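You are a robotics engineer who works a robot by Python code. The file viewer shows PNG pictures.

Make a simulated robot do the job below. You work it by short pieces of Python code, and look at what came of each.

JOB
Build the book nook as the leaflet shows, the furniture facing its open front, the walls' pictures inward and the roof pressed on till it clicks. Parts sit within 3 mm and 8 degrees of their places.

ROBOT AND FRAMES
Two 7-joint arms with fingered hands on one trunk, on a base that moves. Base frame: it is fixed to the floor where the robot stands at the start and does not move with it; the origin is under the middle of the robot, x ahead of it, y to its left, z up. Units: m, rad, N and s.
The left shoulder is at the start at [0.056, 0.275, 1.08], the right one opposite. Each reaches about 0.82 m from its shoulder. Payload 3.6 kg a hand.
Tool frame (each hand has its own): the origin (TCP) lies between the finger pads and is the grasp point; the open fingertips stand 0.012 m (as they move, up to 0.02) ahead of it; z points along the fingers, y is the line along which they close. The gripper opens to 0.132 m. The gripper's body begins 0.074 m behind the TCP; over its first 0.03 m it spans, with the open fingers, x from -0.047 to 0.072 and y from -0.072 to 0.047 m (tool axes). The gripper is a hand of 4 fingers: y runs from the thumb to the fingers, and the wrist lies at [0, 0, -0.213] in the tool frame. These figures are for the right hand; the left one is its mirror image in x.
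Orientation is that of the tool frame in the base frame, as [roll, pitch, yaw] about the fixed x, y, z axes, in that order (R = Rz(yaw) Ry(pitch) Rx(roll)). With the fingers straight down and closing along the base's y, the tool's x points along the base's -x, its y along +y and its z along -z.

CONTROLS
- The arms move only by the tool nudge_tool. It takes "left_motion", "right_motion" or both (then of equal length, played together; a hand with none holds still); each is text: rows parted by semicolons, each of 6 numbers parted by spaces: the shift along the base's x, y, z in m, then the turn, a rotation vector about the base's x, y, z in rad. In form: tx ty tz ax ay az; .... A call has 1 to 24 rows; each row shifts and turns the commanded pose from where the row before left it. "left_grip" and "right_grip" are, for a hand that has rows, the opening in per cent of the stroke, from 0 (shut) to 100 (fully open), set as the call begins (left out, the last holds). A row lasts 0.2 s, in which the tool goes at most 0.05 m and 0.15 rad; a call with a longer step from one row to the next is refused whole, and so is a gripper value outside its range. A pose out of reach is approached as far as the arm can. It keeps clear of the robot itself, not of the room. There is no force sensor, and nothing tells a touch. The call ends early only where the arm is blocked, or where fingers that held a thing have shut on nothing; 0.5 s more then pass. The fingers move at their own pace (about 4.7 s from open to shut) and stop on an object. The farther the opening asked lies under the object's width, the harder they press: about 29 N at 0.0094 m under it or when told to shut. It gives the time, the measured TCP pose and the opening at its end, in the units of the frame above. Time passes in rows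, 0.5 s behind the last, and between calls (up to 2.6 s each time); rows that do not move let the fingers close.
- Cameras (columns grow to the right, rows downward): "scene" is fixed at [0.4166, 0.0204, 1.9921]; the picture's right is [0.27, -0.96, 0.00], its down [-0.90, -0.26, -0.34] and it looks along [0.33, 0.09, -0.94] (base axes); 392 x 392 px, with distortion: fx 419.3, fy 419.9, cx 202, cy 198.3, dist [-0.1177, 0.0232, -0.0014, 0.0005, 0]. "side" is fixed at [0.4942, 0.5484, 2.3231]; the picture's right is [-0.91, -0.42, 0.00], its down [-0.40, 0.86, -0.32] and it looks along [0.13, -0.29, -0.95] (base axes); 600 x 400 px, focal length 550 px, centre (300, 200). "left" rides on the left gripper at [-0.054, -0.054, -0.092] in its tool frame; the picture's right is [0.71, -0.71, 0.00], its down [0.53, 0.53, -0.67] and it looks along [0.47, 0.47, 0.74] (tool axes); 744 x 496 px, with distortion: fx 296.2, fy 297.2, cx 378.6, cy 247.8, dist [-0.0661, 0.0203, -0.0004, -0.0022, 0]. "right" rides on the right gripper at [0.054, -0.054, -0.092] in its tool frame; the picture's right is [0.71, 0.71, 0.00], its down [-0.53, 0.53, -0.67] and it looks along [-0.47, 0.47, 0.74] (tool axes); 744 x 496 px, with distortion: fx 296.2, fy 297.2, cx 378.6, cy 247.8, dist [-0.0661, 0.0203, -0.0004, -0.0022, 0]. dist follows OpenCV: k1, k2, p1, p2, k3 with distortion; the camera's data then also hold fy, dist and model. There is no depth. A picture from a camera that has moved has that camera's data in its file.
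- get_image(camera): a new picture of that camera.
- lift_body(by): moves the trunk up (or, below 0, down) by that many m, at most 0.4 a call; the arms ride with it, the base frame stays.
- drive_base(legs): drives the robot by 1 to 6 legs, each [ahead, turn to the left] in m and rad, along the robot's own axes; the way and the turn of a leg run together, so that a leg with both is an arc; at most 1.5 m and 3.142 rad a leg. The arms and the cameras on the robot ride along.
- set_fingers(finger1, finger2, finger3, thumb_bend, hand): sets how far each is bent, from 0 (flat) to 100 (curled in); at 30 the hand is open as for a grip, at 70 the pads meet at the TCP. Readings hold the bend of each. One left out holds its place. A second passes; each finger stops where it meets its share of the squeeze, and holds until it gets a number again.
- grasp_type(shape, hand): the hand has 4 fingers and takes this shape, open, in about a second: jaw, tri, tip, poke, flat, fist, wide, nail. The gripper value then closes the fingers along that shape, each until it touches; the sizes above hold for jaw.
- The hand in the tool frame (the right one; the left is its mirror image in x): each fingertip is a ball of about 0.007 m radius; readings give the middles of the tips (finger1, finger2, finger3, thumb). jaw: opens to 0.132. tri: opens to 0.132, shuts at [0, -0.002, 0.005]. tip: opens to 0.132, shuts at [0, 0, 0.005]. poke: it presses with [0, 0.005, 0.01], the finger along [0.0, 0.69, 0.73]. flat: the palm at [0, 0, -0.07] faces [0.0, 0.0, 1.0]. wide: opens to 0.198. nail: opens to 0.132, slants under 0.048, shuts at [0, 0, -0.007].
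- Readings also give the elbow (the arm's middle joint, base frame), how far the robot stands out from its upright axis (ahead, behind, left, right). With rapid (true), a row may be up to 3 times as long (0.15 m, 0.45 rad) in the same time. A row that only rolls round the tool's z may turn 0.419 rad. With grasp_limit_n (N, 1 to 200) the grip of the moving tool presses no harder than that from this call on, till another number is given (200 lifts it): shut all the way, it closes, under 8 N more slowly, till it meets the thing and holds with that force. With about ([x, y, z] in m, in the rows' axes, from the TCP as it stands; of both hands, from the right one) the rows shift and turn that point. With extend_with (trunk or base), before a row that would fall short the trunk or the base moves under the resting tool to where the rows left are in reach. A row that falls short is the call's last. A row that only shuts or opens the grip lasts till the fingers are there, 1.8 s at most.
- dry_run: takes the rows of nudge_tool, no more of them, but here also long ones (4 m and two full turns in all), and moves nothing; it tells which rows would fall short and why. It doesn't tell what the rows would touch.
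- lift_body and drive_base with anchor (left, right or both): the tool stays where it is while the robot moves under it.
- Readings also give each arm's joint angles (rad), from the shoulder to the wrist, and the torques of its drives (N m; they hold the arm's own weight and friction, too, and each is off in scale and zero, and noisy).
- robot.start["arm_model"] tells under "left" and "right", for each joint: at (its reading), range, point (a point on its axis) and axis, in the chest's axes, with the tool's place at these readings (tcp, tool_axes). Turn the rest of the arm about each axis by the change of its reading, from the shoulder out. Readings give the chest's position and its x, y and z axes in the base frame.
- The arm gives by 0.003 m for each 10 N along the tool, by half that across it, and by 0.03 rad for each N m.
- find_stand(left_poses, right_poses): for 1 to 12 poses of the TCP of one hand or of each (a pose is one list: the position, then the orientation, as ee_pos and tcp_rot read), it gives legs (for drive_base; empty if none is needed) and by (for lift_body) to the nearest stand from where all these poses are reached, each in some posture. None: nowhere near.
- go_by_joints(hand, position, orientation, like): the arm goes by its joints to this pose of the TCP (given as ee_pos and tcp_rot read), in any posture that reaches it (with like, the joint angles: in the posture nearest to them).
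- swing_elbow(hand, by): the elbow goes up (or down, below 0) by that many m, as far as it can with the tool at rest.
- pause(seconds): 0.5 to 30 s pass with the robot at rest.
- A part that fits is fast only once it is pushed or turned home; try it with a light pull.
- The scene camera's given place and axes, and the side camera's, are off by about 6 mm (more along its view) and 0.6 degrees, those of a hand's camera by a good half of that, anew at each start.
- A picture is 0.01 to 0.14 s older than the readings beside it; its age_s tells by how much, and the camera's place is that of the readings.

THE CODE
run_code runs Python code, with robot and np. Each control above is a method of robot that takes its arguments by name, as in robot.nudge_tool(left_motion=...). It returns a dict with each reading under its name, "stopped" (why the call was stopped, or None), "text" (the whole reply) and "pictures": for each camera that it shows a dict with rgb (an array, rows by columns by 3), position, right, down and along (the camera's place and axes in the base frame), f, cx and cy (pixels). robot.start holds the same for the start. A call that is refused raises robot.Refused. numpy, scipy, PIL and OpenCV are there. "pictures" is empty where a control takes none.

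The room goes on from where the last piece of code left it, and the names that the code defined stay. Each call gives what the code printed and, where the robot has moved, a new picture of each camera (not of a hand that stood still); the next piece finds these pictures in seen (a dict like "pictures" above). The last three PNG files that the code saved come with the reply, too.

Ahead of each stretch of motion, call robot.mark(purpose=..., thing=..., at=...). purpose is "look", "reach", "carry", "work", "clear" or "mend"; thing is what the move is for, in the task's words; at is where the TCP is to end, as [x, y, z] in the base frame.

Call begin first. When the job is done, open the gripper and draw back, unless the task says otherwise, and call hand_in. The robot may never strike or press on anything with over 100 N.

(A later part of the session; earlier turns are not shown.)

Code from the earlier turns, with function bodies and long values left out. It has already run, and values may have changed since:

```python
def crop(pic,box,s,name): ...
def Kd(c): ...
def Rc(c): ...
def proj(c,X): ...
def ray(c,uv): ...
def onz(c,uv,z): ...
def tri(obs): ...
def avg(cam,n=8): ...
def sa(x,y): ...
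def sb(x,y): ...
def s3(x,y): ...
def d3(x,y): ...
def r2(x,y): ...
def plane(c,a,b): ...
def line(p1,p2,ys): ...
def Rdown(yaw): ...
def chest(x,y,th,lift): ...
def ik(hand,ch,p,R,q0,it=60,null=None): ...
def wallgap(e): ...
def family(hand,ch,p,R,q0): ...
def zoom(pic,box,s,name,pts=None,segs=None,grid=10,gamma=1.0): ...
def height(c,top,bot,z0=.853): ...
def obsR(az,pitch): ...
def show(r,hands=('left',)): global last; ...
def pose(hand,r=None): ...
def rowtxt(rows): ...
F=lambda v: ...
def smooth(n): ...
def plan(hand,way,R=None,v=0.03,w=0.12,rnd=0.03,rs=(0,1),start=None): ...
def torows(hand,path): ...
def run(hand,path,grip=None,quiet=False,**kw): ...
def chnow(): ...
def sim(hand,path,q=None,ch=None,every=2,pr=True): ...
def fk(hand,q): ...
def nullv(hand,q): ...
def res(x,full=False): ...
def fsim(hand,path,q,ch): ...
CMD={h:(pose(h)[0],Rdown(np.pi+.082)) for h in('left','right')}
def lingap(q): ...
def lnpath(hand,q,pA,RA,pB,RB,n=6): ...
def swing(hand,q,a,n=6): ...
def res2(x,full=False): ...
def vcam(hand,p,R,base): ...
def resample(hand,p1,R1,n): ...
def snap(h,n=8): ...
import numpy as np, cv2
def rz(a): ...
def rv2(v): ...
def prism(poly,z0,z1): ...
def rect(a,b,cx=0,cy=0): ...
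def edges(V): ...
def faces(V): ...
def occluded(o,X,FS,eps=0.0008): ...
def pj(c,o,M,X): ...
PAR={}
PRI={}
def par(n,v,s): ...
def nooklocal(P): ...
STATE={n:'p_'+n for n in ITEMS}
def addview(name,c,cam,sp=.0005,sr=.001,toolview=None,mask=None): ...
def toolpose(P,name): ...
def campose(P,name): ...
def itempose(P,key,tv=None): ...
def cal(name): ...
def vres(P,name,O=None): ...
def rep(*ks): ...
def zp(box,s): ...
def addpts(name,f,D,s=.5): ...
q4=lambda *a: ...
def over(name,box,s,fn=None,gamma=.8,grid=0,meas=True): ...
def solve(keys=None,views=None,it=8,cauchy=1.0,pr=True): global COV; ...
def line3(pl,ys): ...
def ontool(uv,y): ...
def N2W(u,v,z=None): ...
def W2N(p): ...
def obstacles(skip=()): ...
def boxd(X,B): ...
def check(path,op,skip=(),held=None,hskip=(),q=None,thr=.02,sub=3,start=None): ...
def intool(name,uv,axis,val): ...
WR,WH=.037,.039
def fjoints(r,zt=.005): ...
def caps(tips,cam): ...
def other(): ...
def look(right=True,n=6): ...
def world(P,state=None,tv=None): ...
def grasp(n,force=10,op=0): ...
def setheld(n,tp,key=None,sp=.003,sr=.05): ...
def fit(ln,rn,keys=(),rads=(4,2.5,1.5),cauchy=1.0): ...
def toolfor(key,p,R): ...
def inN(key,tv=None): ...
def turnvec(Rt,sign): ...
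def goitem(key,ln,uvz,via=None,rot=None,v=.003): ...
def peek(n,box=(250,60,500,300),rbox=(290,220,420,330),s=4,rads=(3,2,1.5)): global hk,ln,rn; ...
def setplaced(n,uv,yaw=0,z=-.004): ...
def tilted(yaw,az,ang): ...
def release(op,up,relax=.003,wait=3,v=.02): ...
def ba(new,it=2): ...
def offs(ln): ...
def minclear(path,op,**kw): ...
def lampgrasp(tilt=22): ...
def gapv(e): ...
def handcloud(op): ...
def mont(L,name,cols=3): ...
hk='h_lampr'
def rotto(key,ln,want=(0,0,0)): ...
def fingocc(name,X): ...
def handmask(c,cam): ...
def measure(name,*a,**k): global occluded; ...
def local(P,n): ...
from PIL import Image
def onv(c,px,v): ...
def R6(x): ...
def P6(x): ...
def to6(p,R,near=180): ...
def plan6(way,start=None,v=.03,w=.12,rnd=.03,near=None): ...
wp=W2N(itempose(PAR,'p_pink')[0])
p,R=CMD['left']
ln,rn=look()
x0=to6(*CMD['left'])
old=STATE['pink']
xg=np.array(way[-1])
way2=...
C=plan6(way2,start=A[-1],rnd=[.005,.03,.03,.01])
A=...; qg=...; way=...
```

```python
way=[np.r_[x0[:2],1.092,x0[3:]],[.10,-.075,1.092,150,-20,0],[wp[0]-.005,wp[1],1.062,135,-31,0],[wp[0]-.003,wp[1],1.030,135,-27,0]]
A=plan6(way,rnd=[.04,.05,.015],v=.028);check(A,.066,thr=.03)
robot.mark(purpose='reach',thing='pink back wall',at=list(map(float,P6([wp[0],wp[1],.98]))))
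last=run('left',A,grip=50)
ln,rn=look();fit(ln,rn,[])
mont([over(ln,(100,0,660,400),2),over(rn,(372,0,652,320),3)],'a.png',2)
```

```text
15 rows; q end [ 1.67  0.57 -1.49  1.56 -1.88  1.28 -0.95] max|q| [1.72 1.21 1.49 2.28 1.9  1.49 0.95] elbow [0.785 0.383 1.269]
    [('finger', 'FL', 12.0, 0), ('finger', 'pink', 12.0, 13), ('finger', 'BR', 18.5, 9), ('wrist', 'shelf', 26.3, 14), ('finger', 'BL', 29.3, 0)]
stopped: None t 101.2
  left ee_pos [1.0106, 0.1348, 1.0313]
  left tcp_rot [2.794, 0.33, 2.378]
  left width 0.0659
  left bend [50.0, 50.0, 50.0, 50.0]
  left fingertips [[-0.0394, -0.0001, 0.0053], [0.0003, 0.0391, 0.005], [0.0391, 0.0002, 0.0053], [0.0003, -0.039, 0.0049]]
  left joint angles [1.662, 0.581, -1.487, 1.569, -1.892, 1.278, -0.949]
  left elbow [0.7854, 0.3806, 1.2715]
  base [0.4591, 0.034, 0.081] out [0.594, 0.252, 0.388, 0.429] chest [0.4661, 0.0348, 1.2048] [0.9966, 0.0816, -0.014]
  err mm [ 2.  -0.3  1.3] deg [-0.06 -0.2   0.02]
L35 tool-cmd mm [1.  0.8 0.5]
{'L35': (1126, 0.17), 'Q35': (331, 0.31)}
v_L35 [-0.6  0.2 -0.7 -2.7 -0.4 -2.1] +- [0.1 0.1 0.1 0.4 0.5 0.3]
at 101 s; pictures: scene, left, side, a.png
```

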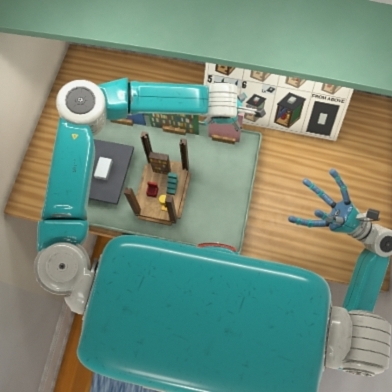

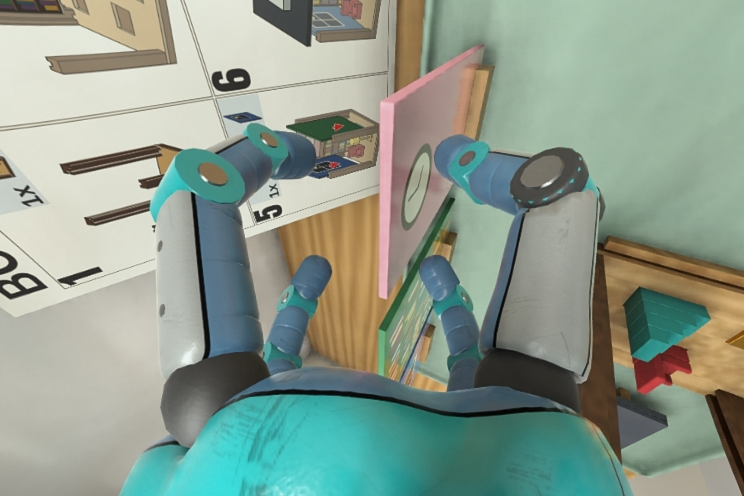

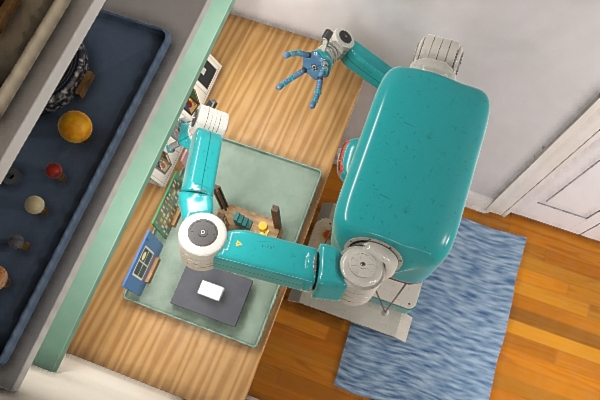

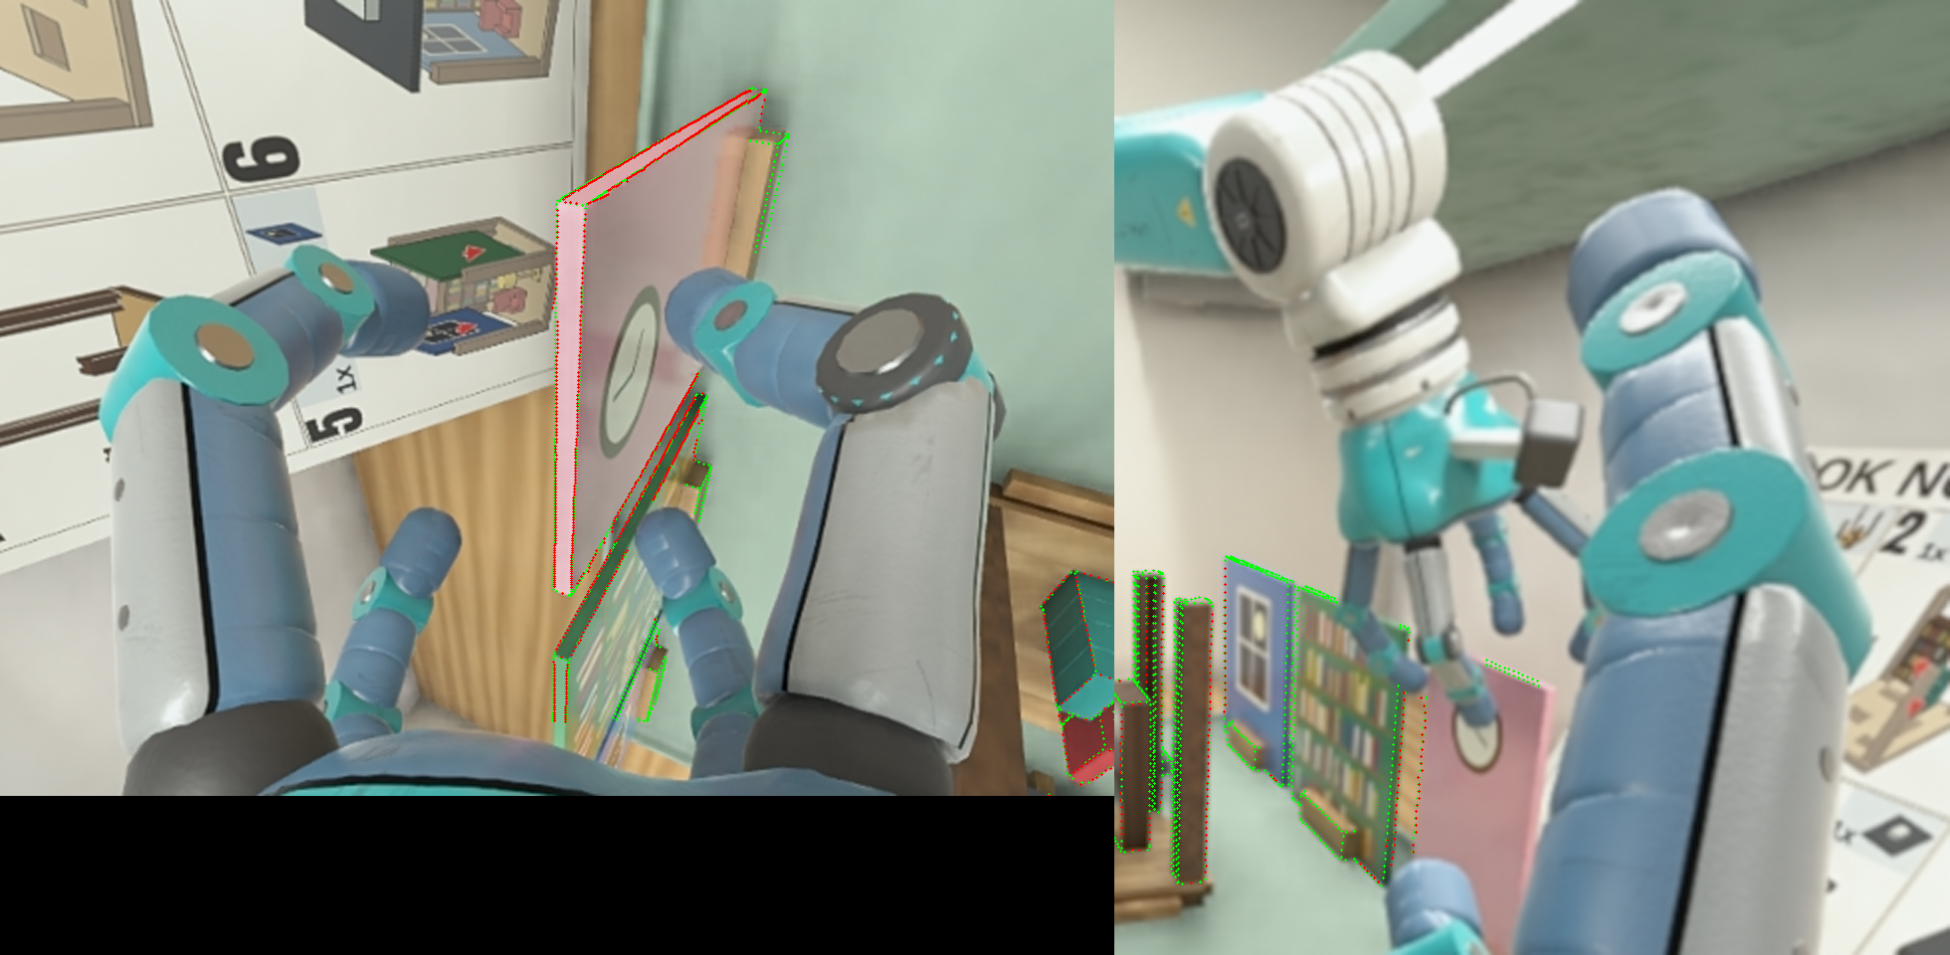

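```python
ba([ln,'L34']);rep('p_pink','d_wall','d_hold','post','groove','nook','cam_left')
def wristover(rn,ln,box,s,fn):
    c=cal(rn);p,R=toolpose(PAR,ln);Cc,c0=chnow();_,_,pts,axs=fk('left',np.array(last['left_joint angles']));a6=Cc@axs[5];w=p-.213*R[:,2];e1=R[:,2];e2=np.cross(a6,e1)
    X=np.array([w+a6*h+WR*(np.cos(a)*e1+np.sin(a)*e2) for h in(-WH,0,WH) for a in np.arange(48)*np.pi/24])
    S=np.array([P6([u,v,z]) for u,z in((.145,1.281),(.145,1.30),(.165,1.273),(.195,1.273)) for v in np.arange(-.2,.43,.02)])
    im=np.array(Image.fromarray(np.clip(c['rgb'],0,255).astype(np.uint8)).crop(box).resize(((box[2]-box[0])*s,(box[3]-box[1])*s),Image.LANCZOS))
    for Y,col in((X,(255,0,0)),(S,(0,0,255))):
        for x in proj(c,Y): cv2.circle(im,tuple(int(round(t)) for t in(x+.5-box[:2])*s),2,col,-1)
    Image.fromarray(im).save(fn)
wristover(rn,ln,(340,0,600,200),5,'a.png')
```

```text
{'S0': (346, 0.25), 'D0': (387, 0.22), 'L0': (97, 0.28), 'L1': (951, 0.16), 'R6': (600, 0.27), 'L2': (1093, 0.21), 'L3': (791, 0.21), 'L4': (1702, 0.09), 'Q4': (471, 0.26), 'L5': (1698, 0.08), 'L8': (2252, 0.07), 'L9': (1482, 0.13), 'L11': (1837, 0.12), 'L15': (1988, 0.09), 'L16': (309, 0.27), 'L19': (819, 0.14), 'L23': (1051, 0.15), 'L25': (270, 0.11), 'L35': (1128, 0.15), 'L34': (2284, 0.07)}
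p_pink [1011.8  135.4   79.1    0.     0.   -27.6] +- [0.2 0.2 0.8 0.  0.  0.4]
d_wall [  4.8  93.6 146.8 158.5] +- [0.  0.1 0.2 0.2]
d_hold [24.5 70.  20. ] +- [3. 3. 3.]
post [ 77.9  51.   16.   16.  160.3] +- [0.1 0.  0.  0.  0.1]
groove [ 5.8  4.5  0.  -0. ] +- [0. 0. 0. 0.]
nook [801.2 258.7 883.   80.2] +- [0.1 0.1 0.4 0.7]
cam_left [ 2.1  1.  -1.4  2.5  0.8 -5.9] +- [0.1 0.1 0.3 0.3 0.3 0.7]
at 101 s; pictures: a.png
```

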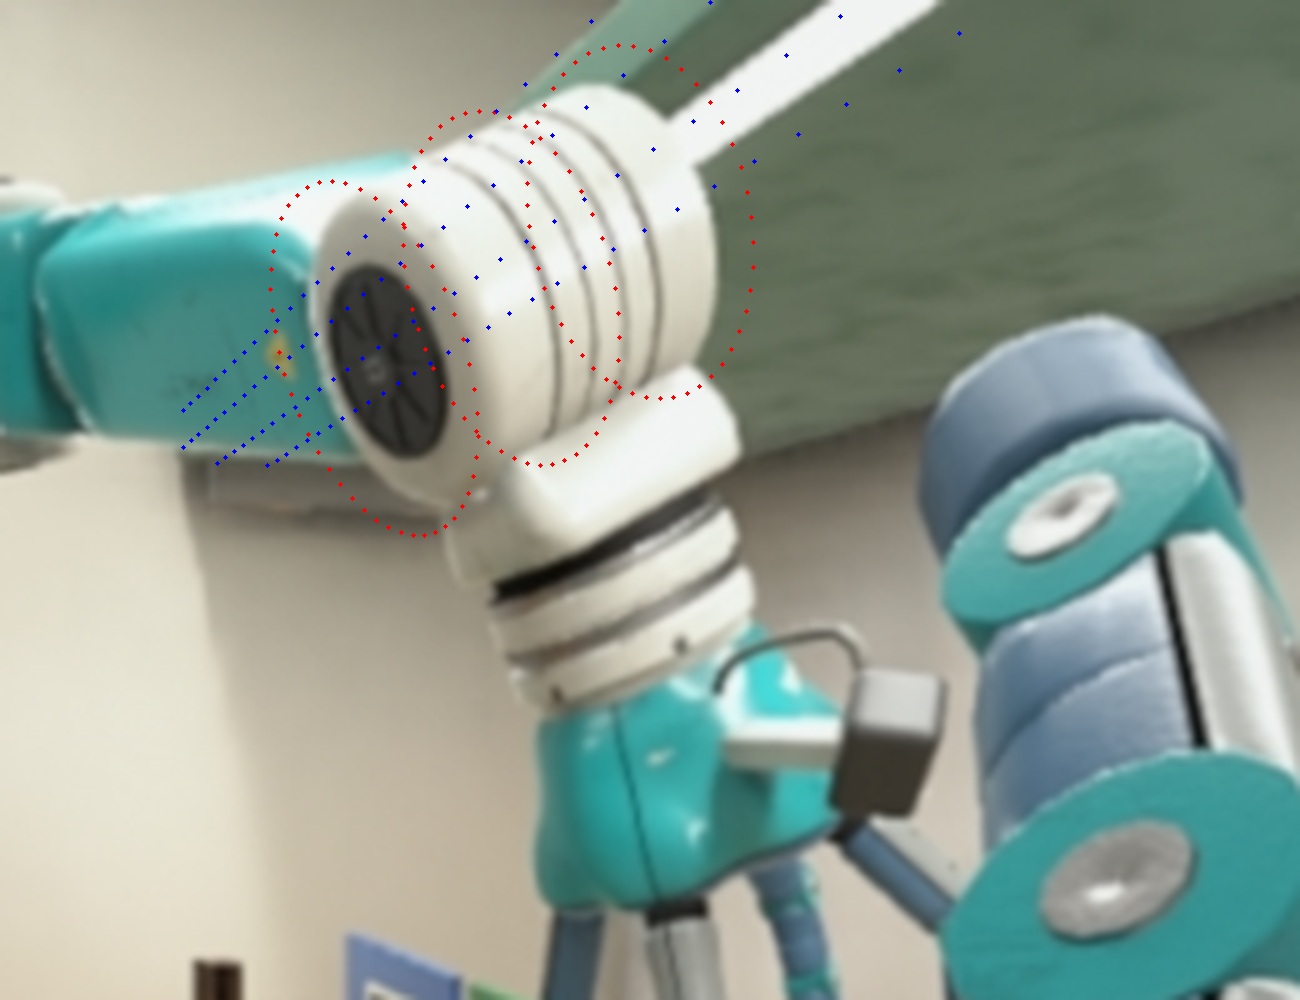

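```python
NY=PAR['nook'][3];wp=W2N(itempose(PAR,'p_pink')[0]);print(wp,inN('p_pink'))
o=rz(NY).T@offs(ln);print(o)
way=[[wp[0]+.0005,wp[1]-o[1],.996,135,-17,0],[wp[0]-.0004-o[0],wp[1]-o[1],.9795,135,0,0]]
A=plan6(way,rnd=.02,v=.02,w=.11);check(A,.066,thr=.03)
last=run('left',A)
ln,rn=look();fit(ln,rn,[]);print(to6(*toolpose(PAR,ln)).round(4))
mont([over(ln,(100,0,660,400),2),over(rn,(372,0,652,320),3)],'a.png',2)
```

```text
[ 0.2    -0.1397 -0.0157] (array([ 200. , -139.7,  -15.7]), array([-0.  , -1.58, -0.06]))
[ 0.0007  0.001  -0.    ]
6 rows; q end [ 1.58  0.35 -1.42  0.96 -1.48  1.45 -1.45] max|q| [1.65 0.56 1.48 1.52 1.85 1.45 1.45] elbow [0.796 0.326 1.223]
    [('finger', 'pink', 12.2, 1), ('wrist', 'shelf', 22.0, 1), ('wrist', 'strip', 23.7, 2), ('body', 'pink', 26.8, 5)]
stopped: None t 103.3
  left ee_pos [1.0105, 0.1357, 0.9799]
  left tcp_rot [3.14, 0.001, 2.437]
  left width 0.0659
  left bend [50.0, 50.0, 50.0, 50.0]
  left fingertips [[-0.0394, -0.0001, 0.0053], [0.0007, 0.0398, 0.0053], [0.0391, 0.0002, 0.0053], [0.0003, -0.039, 0.0049]]
  left joint angles [1.574, 0.365, -1.412, 0.984, -1.485, 1.456, -1.44]
  left elbow [0.7953, 0.3291, 1.2255]
  base [0.4591, 0.034, 0.081] out [0.608, 0.251, 0.351, 0.429] chest [0.466, 0.0348, 1.2048] [0.9966, 0.0816, -0.014]
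  err mm [-0.3  1.4  0.4] deg [ 0.03 -0.1   0.03]
L36 tool-cmd mm [-0.1  1.6  0.3]
{'L36': (1035, 0.12), 'Q36': (330, 0.31)}
v_L36 [ 0.   0.1  0.1 -0.9 -0.2 -0. ] +- [0.  0.1 0.1 0.4 0.3 0.2]
[  0.199   -0.1391   0.9799 134.9973  -0.1397   0.103 ]
at 103 s; pictures: scene, left, side, a.png
```

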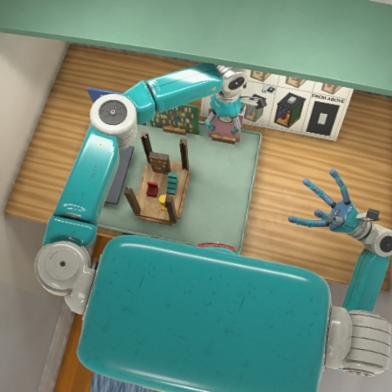

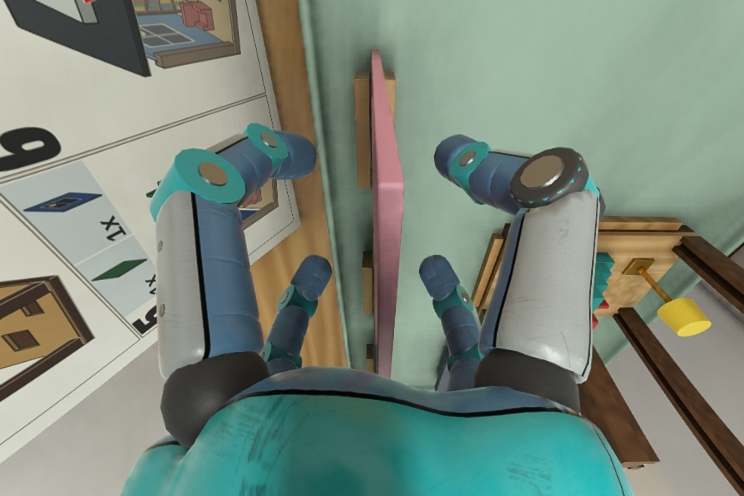

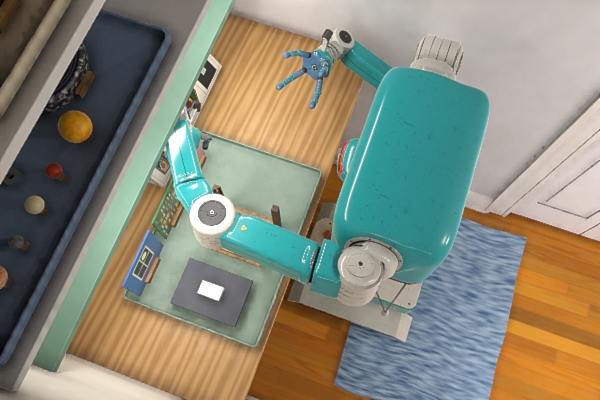

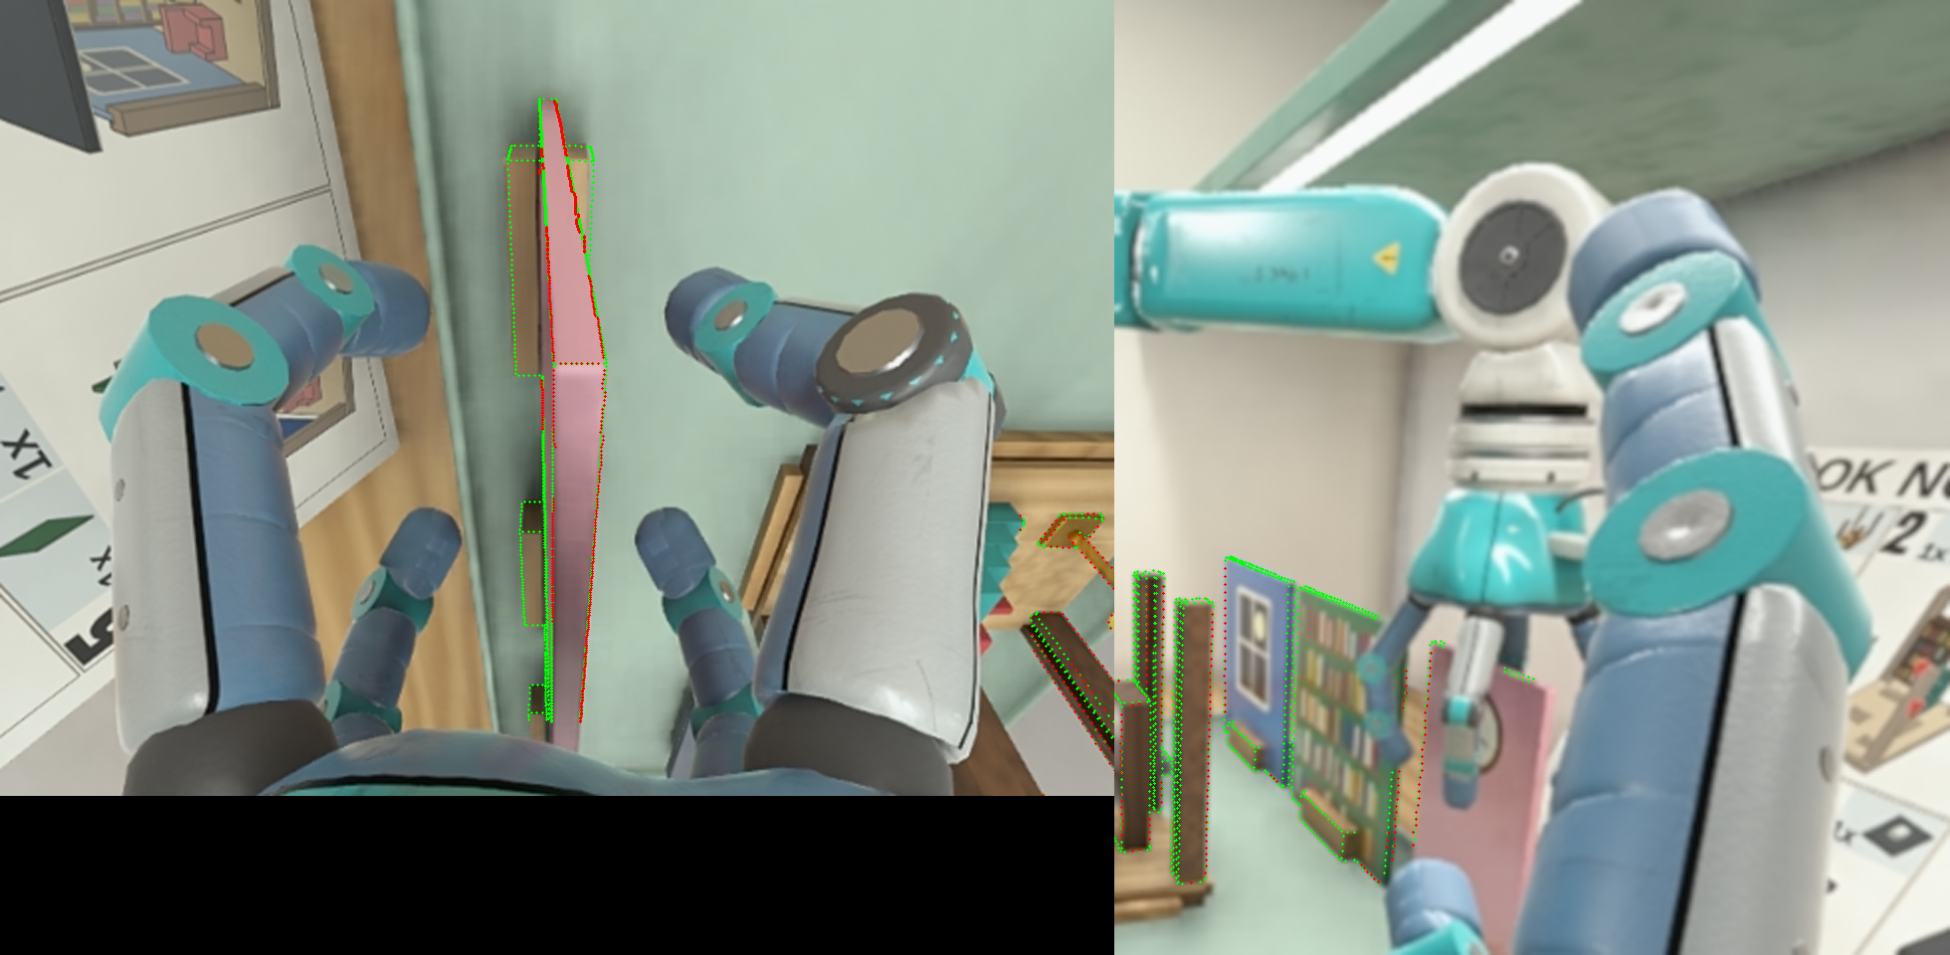

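```python
ba([ln]);tp=toolpose(PAR,ln)
last=grasp('pink',15)
setheld('pink',tp);PAR['h_pink'][5]=0;PRI['h_pink'][0][5]=0
peek('pink',(228,0,528,330),(372,100,652,300),3,rads=(12,6,3,1.5))
```

```text
{'S0': (346, 0.25), 'D0': (387, 0.22), 'L0': (97, 0.28), 'L1': (951, 0.16), 'R6': (600, 0.28), 'L2': (1093, 0.2), 'L3': (791, 0.21), 'L4': (1702, 0.09), 'Q4': (471, 0.27), 'L5': (1698, 0.08), 'L8': (2252, 0.07), 'L9': (1482, 0.13), 'L11': (1837, 0.12), 'L15': (1988, 0.09), 'L16': (309, 0.27), 'L19': (819, 0.14), 'L23': (1051, 0.14), 'L25': (270, 0.11), 'L35': (1128, 0.15), 'L34': (2284, 0.07), 'L36': (1039, 0.1)}
stopped: None t 106.6
  left ee_pos [1.0107, 0.1357, 0.9796]
  left tcp_rot [3.14, 0.001, 2.437]
  left width 0.0077
  left bend [69.0, 69.0, 70.0, 68.0]
  left fingertips [[-0.0106, 0.0, 0.0047], [-0.0006, 0.0101, 0.0037], [0.0081, -0.0004, 0.0052], [-0.0005, -0.0077, 0.0045]]
  left joint angles [1.574, 0.365, -1.412, 0.984, -1.487, 1.456, -1.44]
  left elbow [0.796, 0.3289, 1.2235]
  base [0.4591, 0.034, 0.081] out [0.605, 0.251, 0.351, 0.429] chest [0.4662, 0.0347, 1.2048] [0.9966, 0.0816, -0.0141]
L37 tool-cmd mm [0.1 1.6 0. ]
{'L37': (1301, 0.09), 'Q37': (324, 0.29)}
v_L37 [-0.1 -0.2  0.1 -0.3 -0.8 -0.8] +- [0.1 0.1 0.1 0.6 0.4 0.4]
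h_pink_37 [   -0.1    -0.6 -2373.5  -110.7    10.1     2.6] +- [0.4 0.5 1.1 0.4 4.1 0.6]
in nook [ 199.9 -139.1  -14. ] [ 0.52 -0.04 -1.03]
torques [16.65, 4.73, 5.28, 0.28, 0.06, -0.02, 0.06]
at 107 s; pictures: scene, left, side, a.png
```

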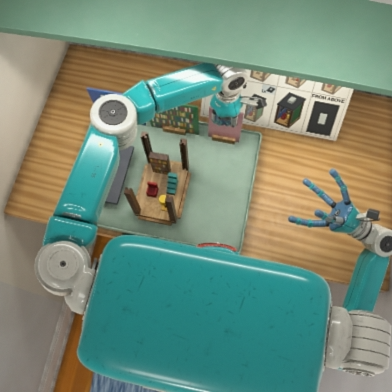

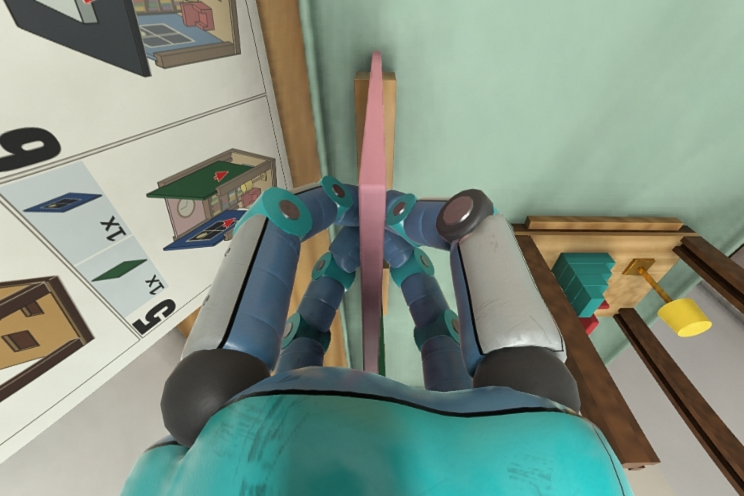

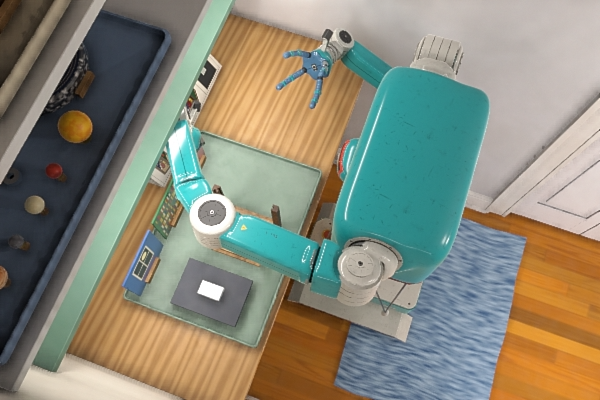

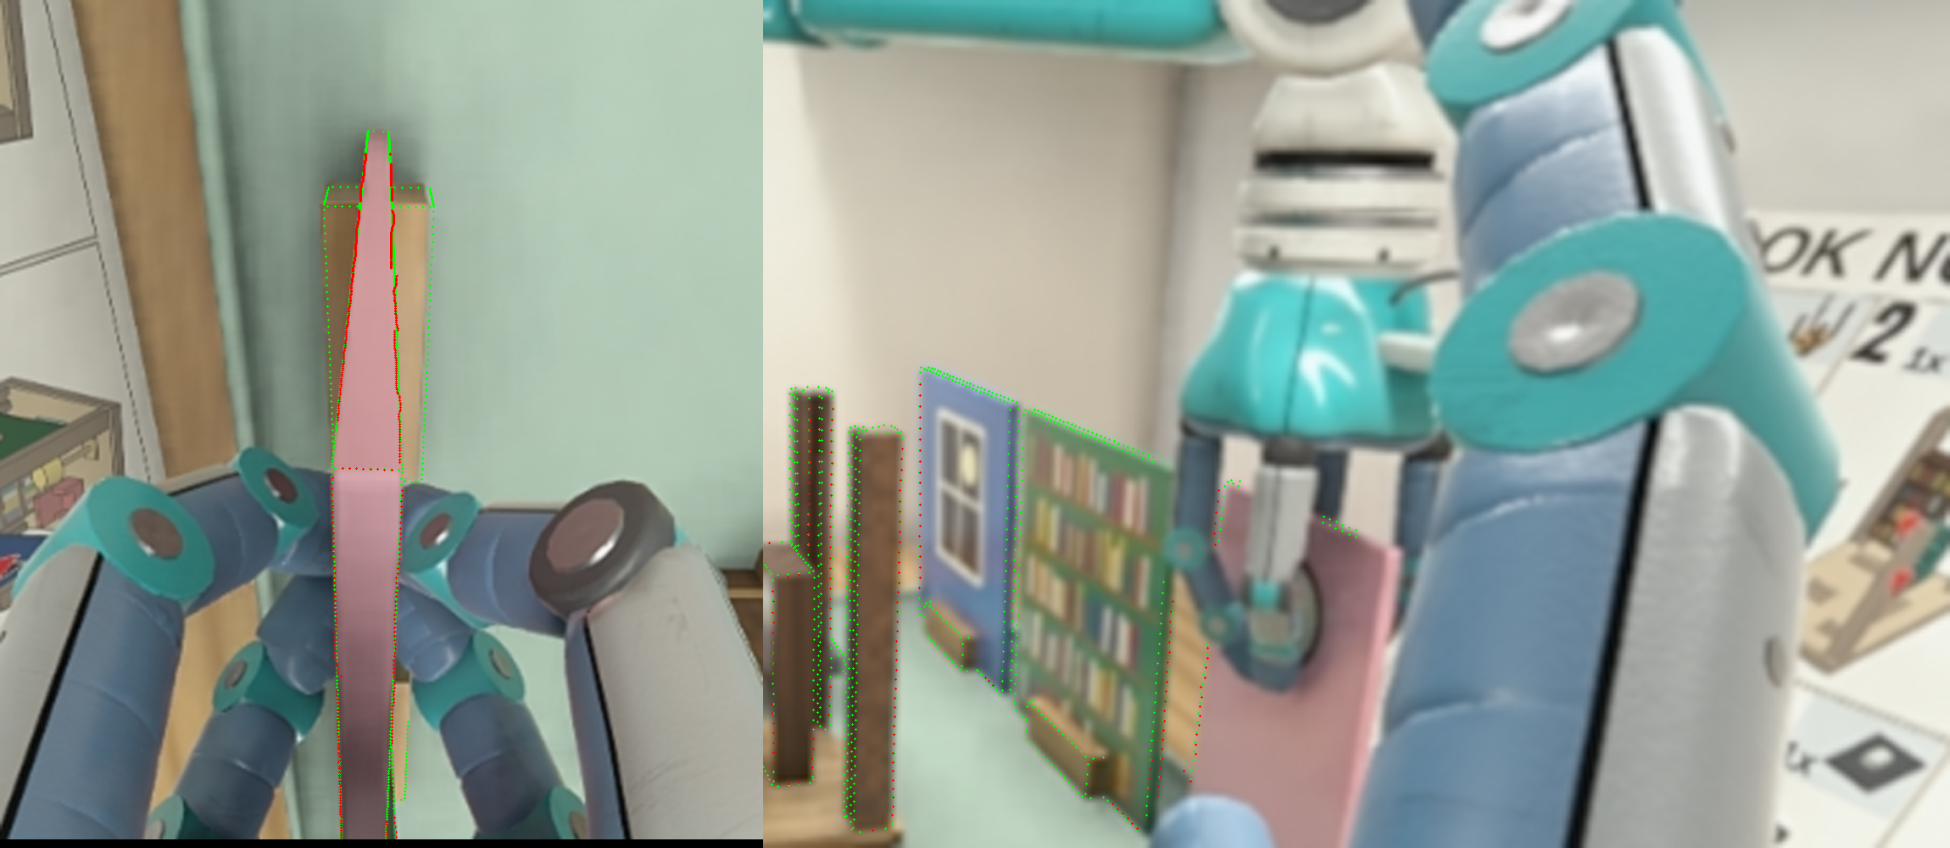

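```python
p,R=CMD['left']
robot.mark(purpose='carry',thing='pink back wall',at=list(map(float,P6([.078,0,.994]))))
A=[(p,R)]+plan('left',[p+[0,0,.0255]],v=.012)
check(A,'now',held=('pink',hk),thr=.03)
last=run('left',A)
peek('pink',(228,0,528,330),(372,20,652,320),3,rads=(8,4,2,1.5))
```

```text
5 rows; q end [ 1.61  0.37 -1.39  0.97 -1.46  1.5  -1.44] max|q| [1.61 0.37 1.41 0.97 1.49 1.5  1.45] elbow [0.796 0.327 1.236]
    [('HELD', 'holder_pink', -8.9, 2), ('HELD', 'table', 1.1, 0), ('forearm', 'strip', 11.8, 4), ('forearm', 'shelf', 16.9, 4), ('wrist', 'strip', 18.0, 4), ('wrist', 'shelf', 25.0, 4)]
stopped: None t 108.1
  left ee_pos [1.0112, 0.1364, 1.006]
  left tcp_rot [3.14, 0.001, 2.437]
  left width 0.0077
  left bend [69.0, 68.0, 70.0, 68.0]
  left fingertips [[-0.01, -0.0001, 0.005], [-0.0006, 0.0101, 0.0037], [0.0081, -0.0004, 0.0052], [-0.0005, -0.0077, 0.0045]]
  left joint angles [1.613, 0.38, -1.395, 0.993, -1.464, 1.496, -1.438]
  left elbow [0.7931, 0.3322, 1.2393]
  base [0.4591, 0.034, 0.081] out [0.605, 0.251, 0.351, 0.429] chest [0.4662, 0.0347, 1.2048] [0.9966, 0.0816, -0.0141]
  err mm [0.4 2.1 1. ] deg [ 0.03 -0.1   0.03]
L38 tool-cmd mm [0.1 1.8 1.3]
{'L38': (1419, 0.09), 'Q38': (337, 0.26)}
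v_L38 [ 0.  -0.6 -0.4 -0.3 -0.8 -0.6] +- [0.1 0.1 0.2 0.6 0.6 0.4]
h_pink_38 [    0.4    -0.9 -2377.7  -110.4    14.2     5.2] +- [0.4 0.5 1.1 0.4 4.  0.6]
in nook [ 199.8 -138.6   12.5] [ 0.77  0.11 -1.28]
torques [17.16, 5.76, 5.43, 0.52, 0.08, 0.03, 0.05]
at 108 s; pictures: scene, left, side, a.png
```

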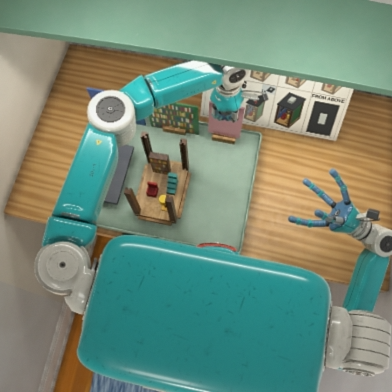

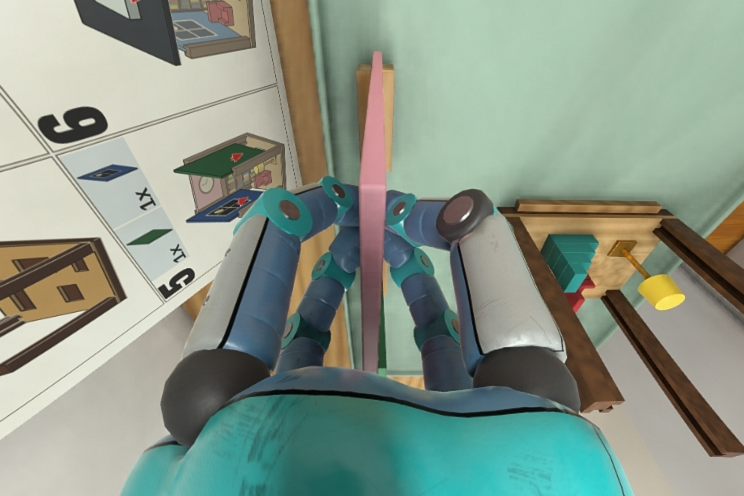

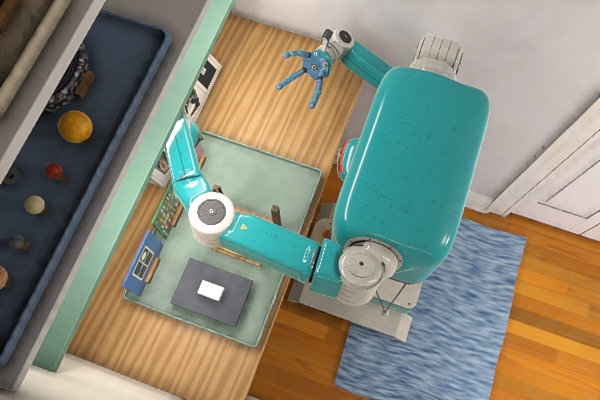

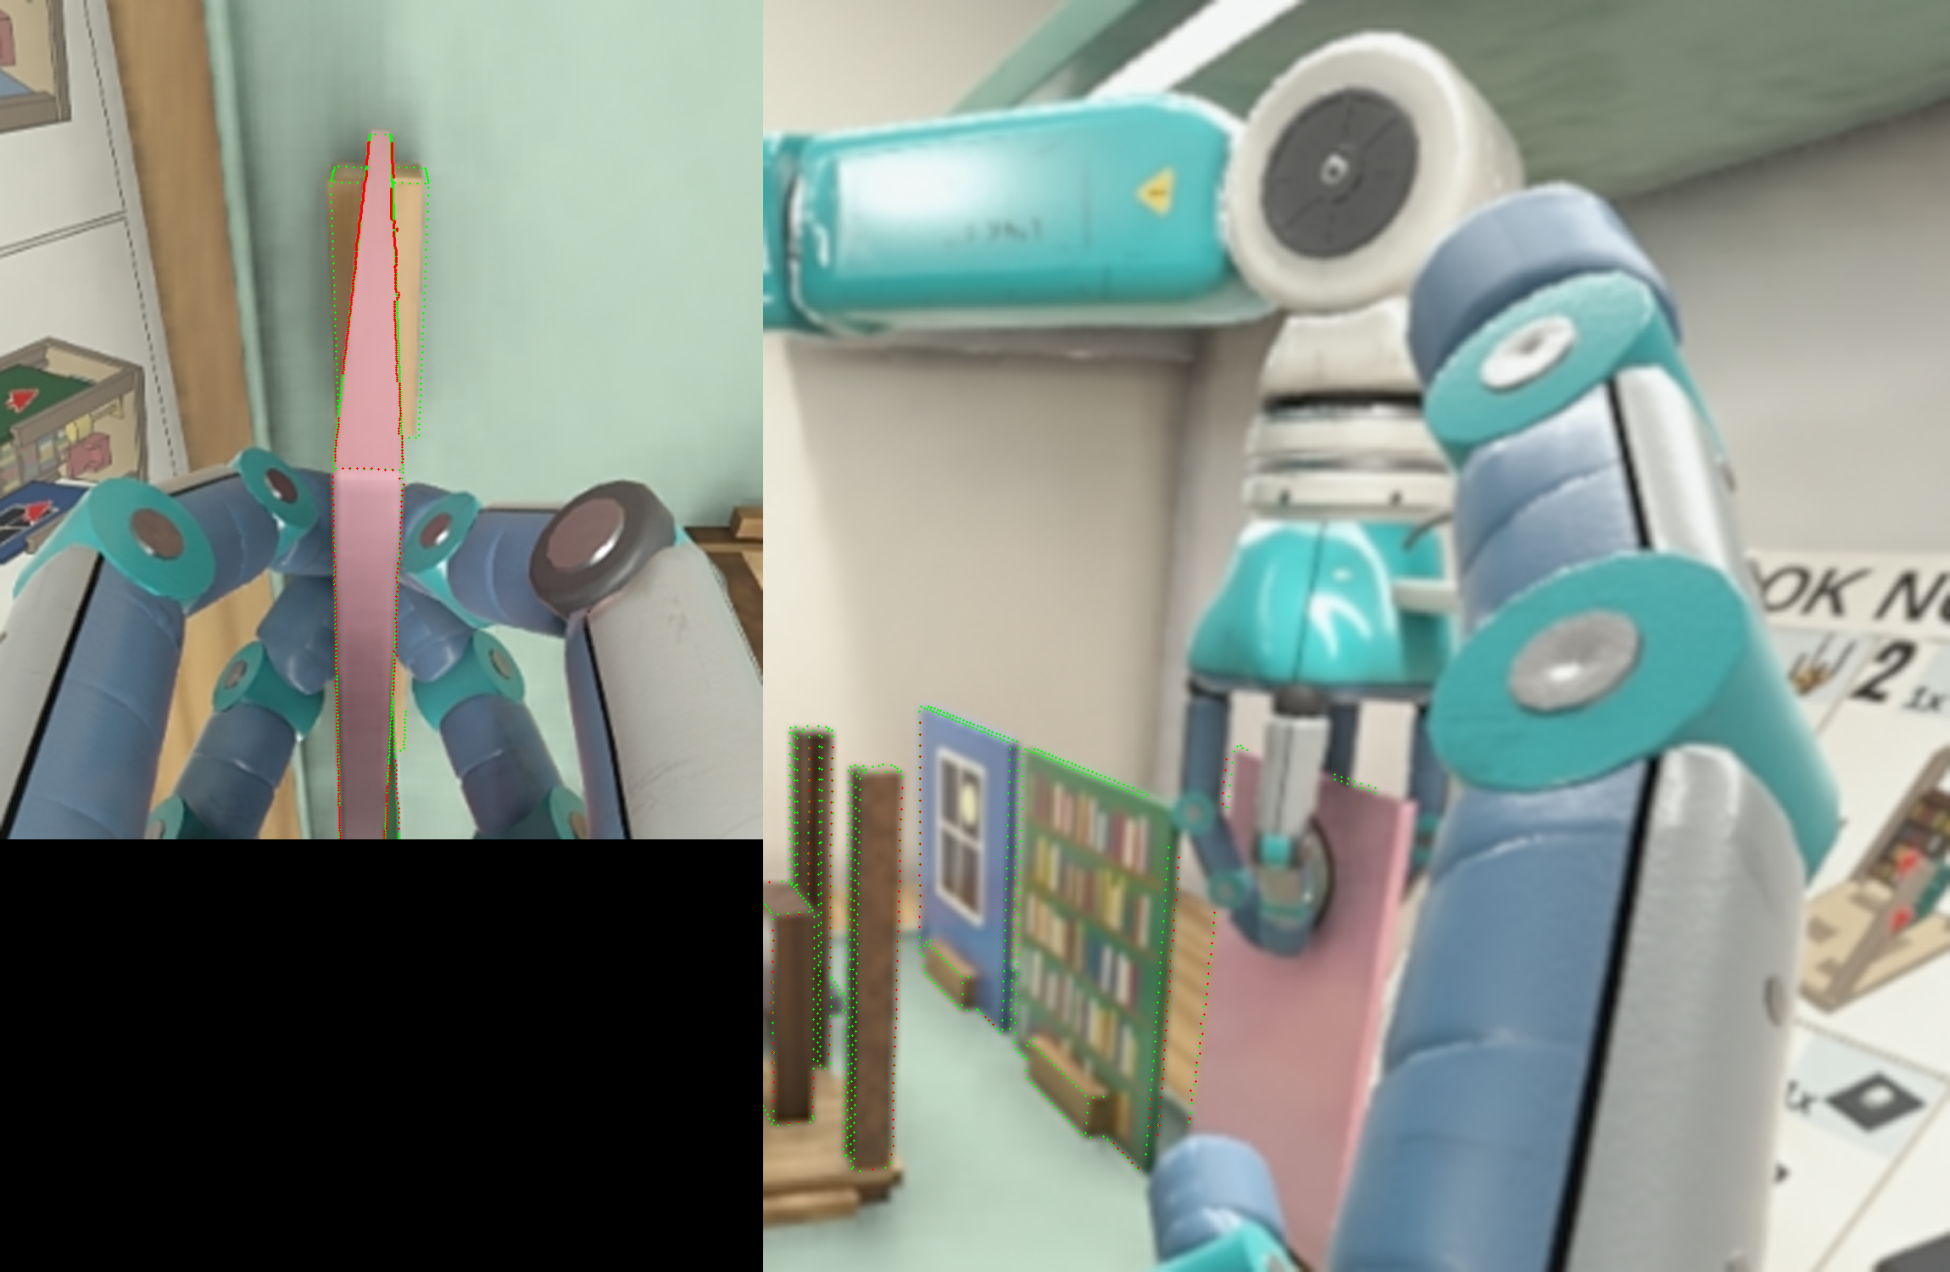

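```python
pt,Rt=toolfor(hk,P6([.078,0,PAR['nook'][2]+.1603+.005]),rz(NY));xt=to6(pt,Rt,135);print(xt.round(4))
x0=to6(*CMD['left'],135)
way=[[.075,x0[1]+.003,x0[2]+.002,135,-3,0],np.r_[.072,x0[1]+.018,xt[2]+.014,xt[3:]],xt+[0,0,.012,0,0,0],xt]
C=plan6(way,rnd=[.035,.03,.012],v=.026)
m=minclear(C,'now',held=('pink',hk),thr=.03)
print(robot.dry_run(left_motion=rowtxt(torows('left',C)))['text'][:60])
if m>4:
    last=run('left',C)
    peek('pink',(298,0,458,200),(340,20,470,260),5,rads=(6,3,2,1.5))
```

```text
[  0.0771   0.0006   1.1587 136.2331  -0.2988   0.8129]
17 rows; q end [ 1.7   1.04 -1.2   1.79 -1.24  1.7  -1.19] max|q| [1.81 1.04 1.41 1.79 1.52 1.72 1.39] elbow [0.714 0.502 1.321]
    [('HELD', 'BR', 5.0, 16), ('HELD', 'BL', 5.0, 16), ('HELD', 'holder_pink', 6.9, 0), ('forearm', 'strip', 11.6, 0), ('wrist', 'strip', 16.4, 2), ('forearm', 'shelf', 16.7, 0), ('body', 'shelf', 22.4, 15), ('wrist', 'shelf', 22.9, 3), ('HELD', 'table', 26.7, 0), ('HELD', 'green', 29.6, 0)]
every row is in reach
left fingertips at the last pose, as n
stopped: None t 112.0
  left ee_pos [0.8784, 0.2665, 1.1591]
  left tcp_rot [3.14, 0.018, 2.46]
  left width 0.0077
  left bend [69.0, 68.0, 70.0, 68.0]
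  left fingertips [[-0.01, 0.0001, 0.0044], [0.0002, 0.012, 0.0041], [0.0069, -0.0001, 0.0058], [-0.0005, -0.0077, 0.0045]]
  left joint angles [1.7, 1.051, -1.196, 1.794, -1.246, 1.702, -1.19]
  left elbow [0.7148, 0.5038, 1.3202]
  base [0.4591, 0.034, 0.081] out [0.479, 0.251, 0.51, 0.429] chest [0.466, 0.0347, 1.2041] [0.9966, 0.0816, -0.0141]
  err mm [0.3 1.  0.4] deg [ 0.21 -0.49  0.12]
L39 tool-cmd mm [0.7 1.2 0.5]
{'L39': (2012, 0.11), 'Q39': (425, 0.23)}
v_L39 [-0.1 -0.  -0.5 -0.5  0.5 -0.2] +- [0.1 0.1 0.1 0.3 0.4 0.3]
h_pink_39 [   -0.3     0.2 -2382.5  -110.7     1.5     6.9] +- [0.4 0.4 1.  0.2 3.5 0.6]
in nook [ 79.4  -0.  165.1] [-0.66 -0.37 -0.17]
torques [13.61, 3.07, 5.97, -1.4, 0.09, 0.06, 0.06]
at 112 s; pictures: scene, left, side, a.png
```

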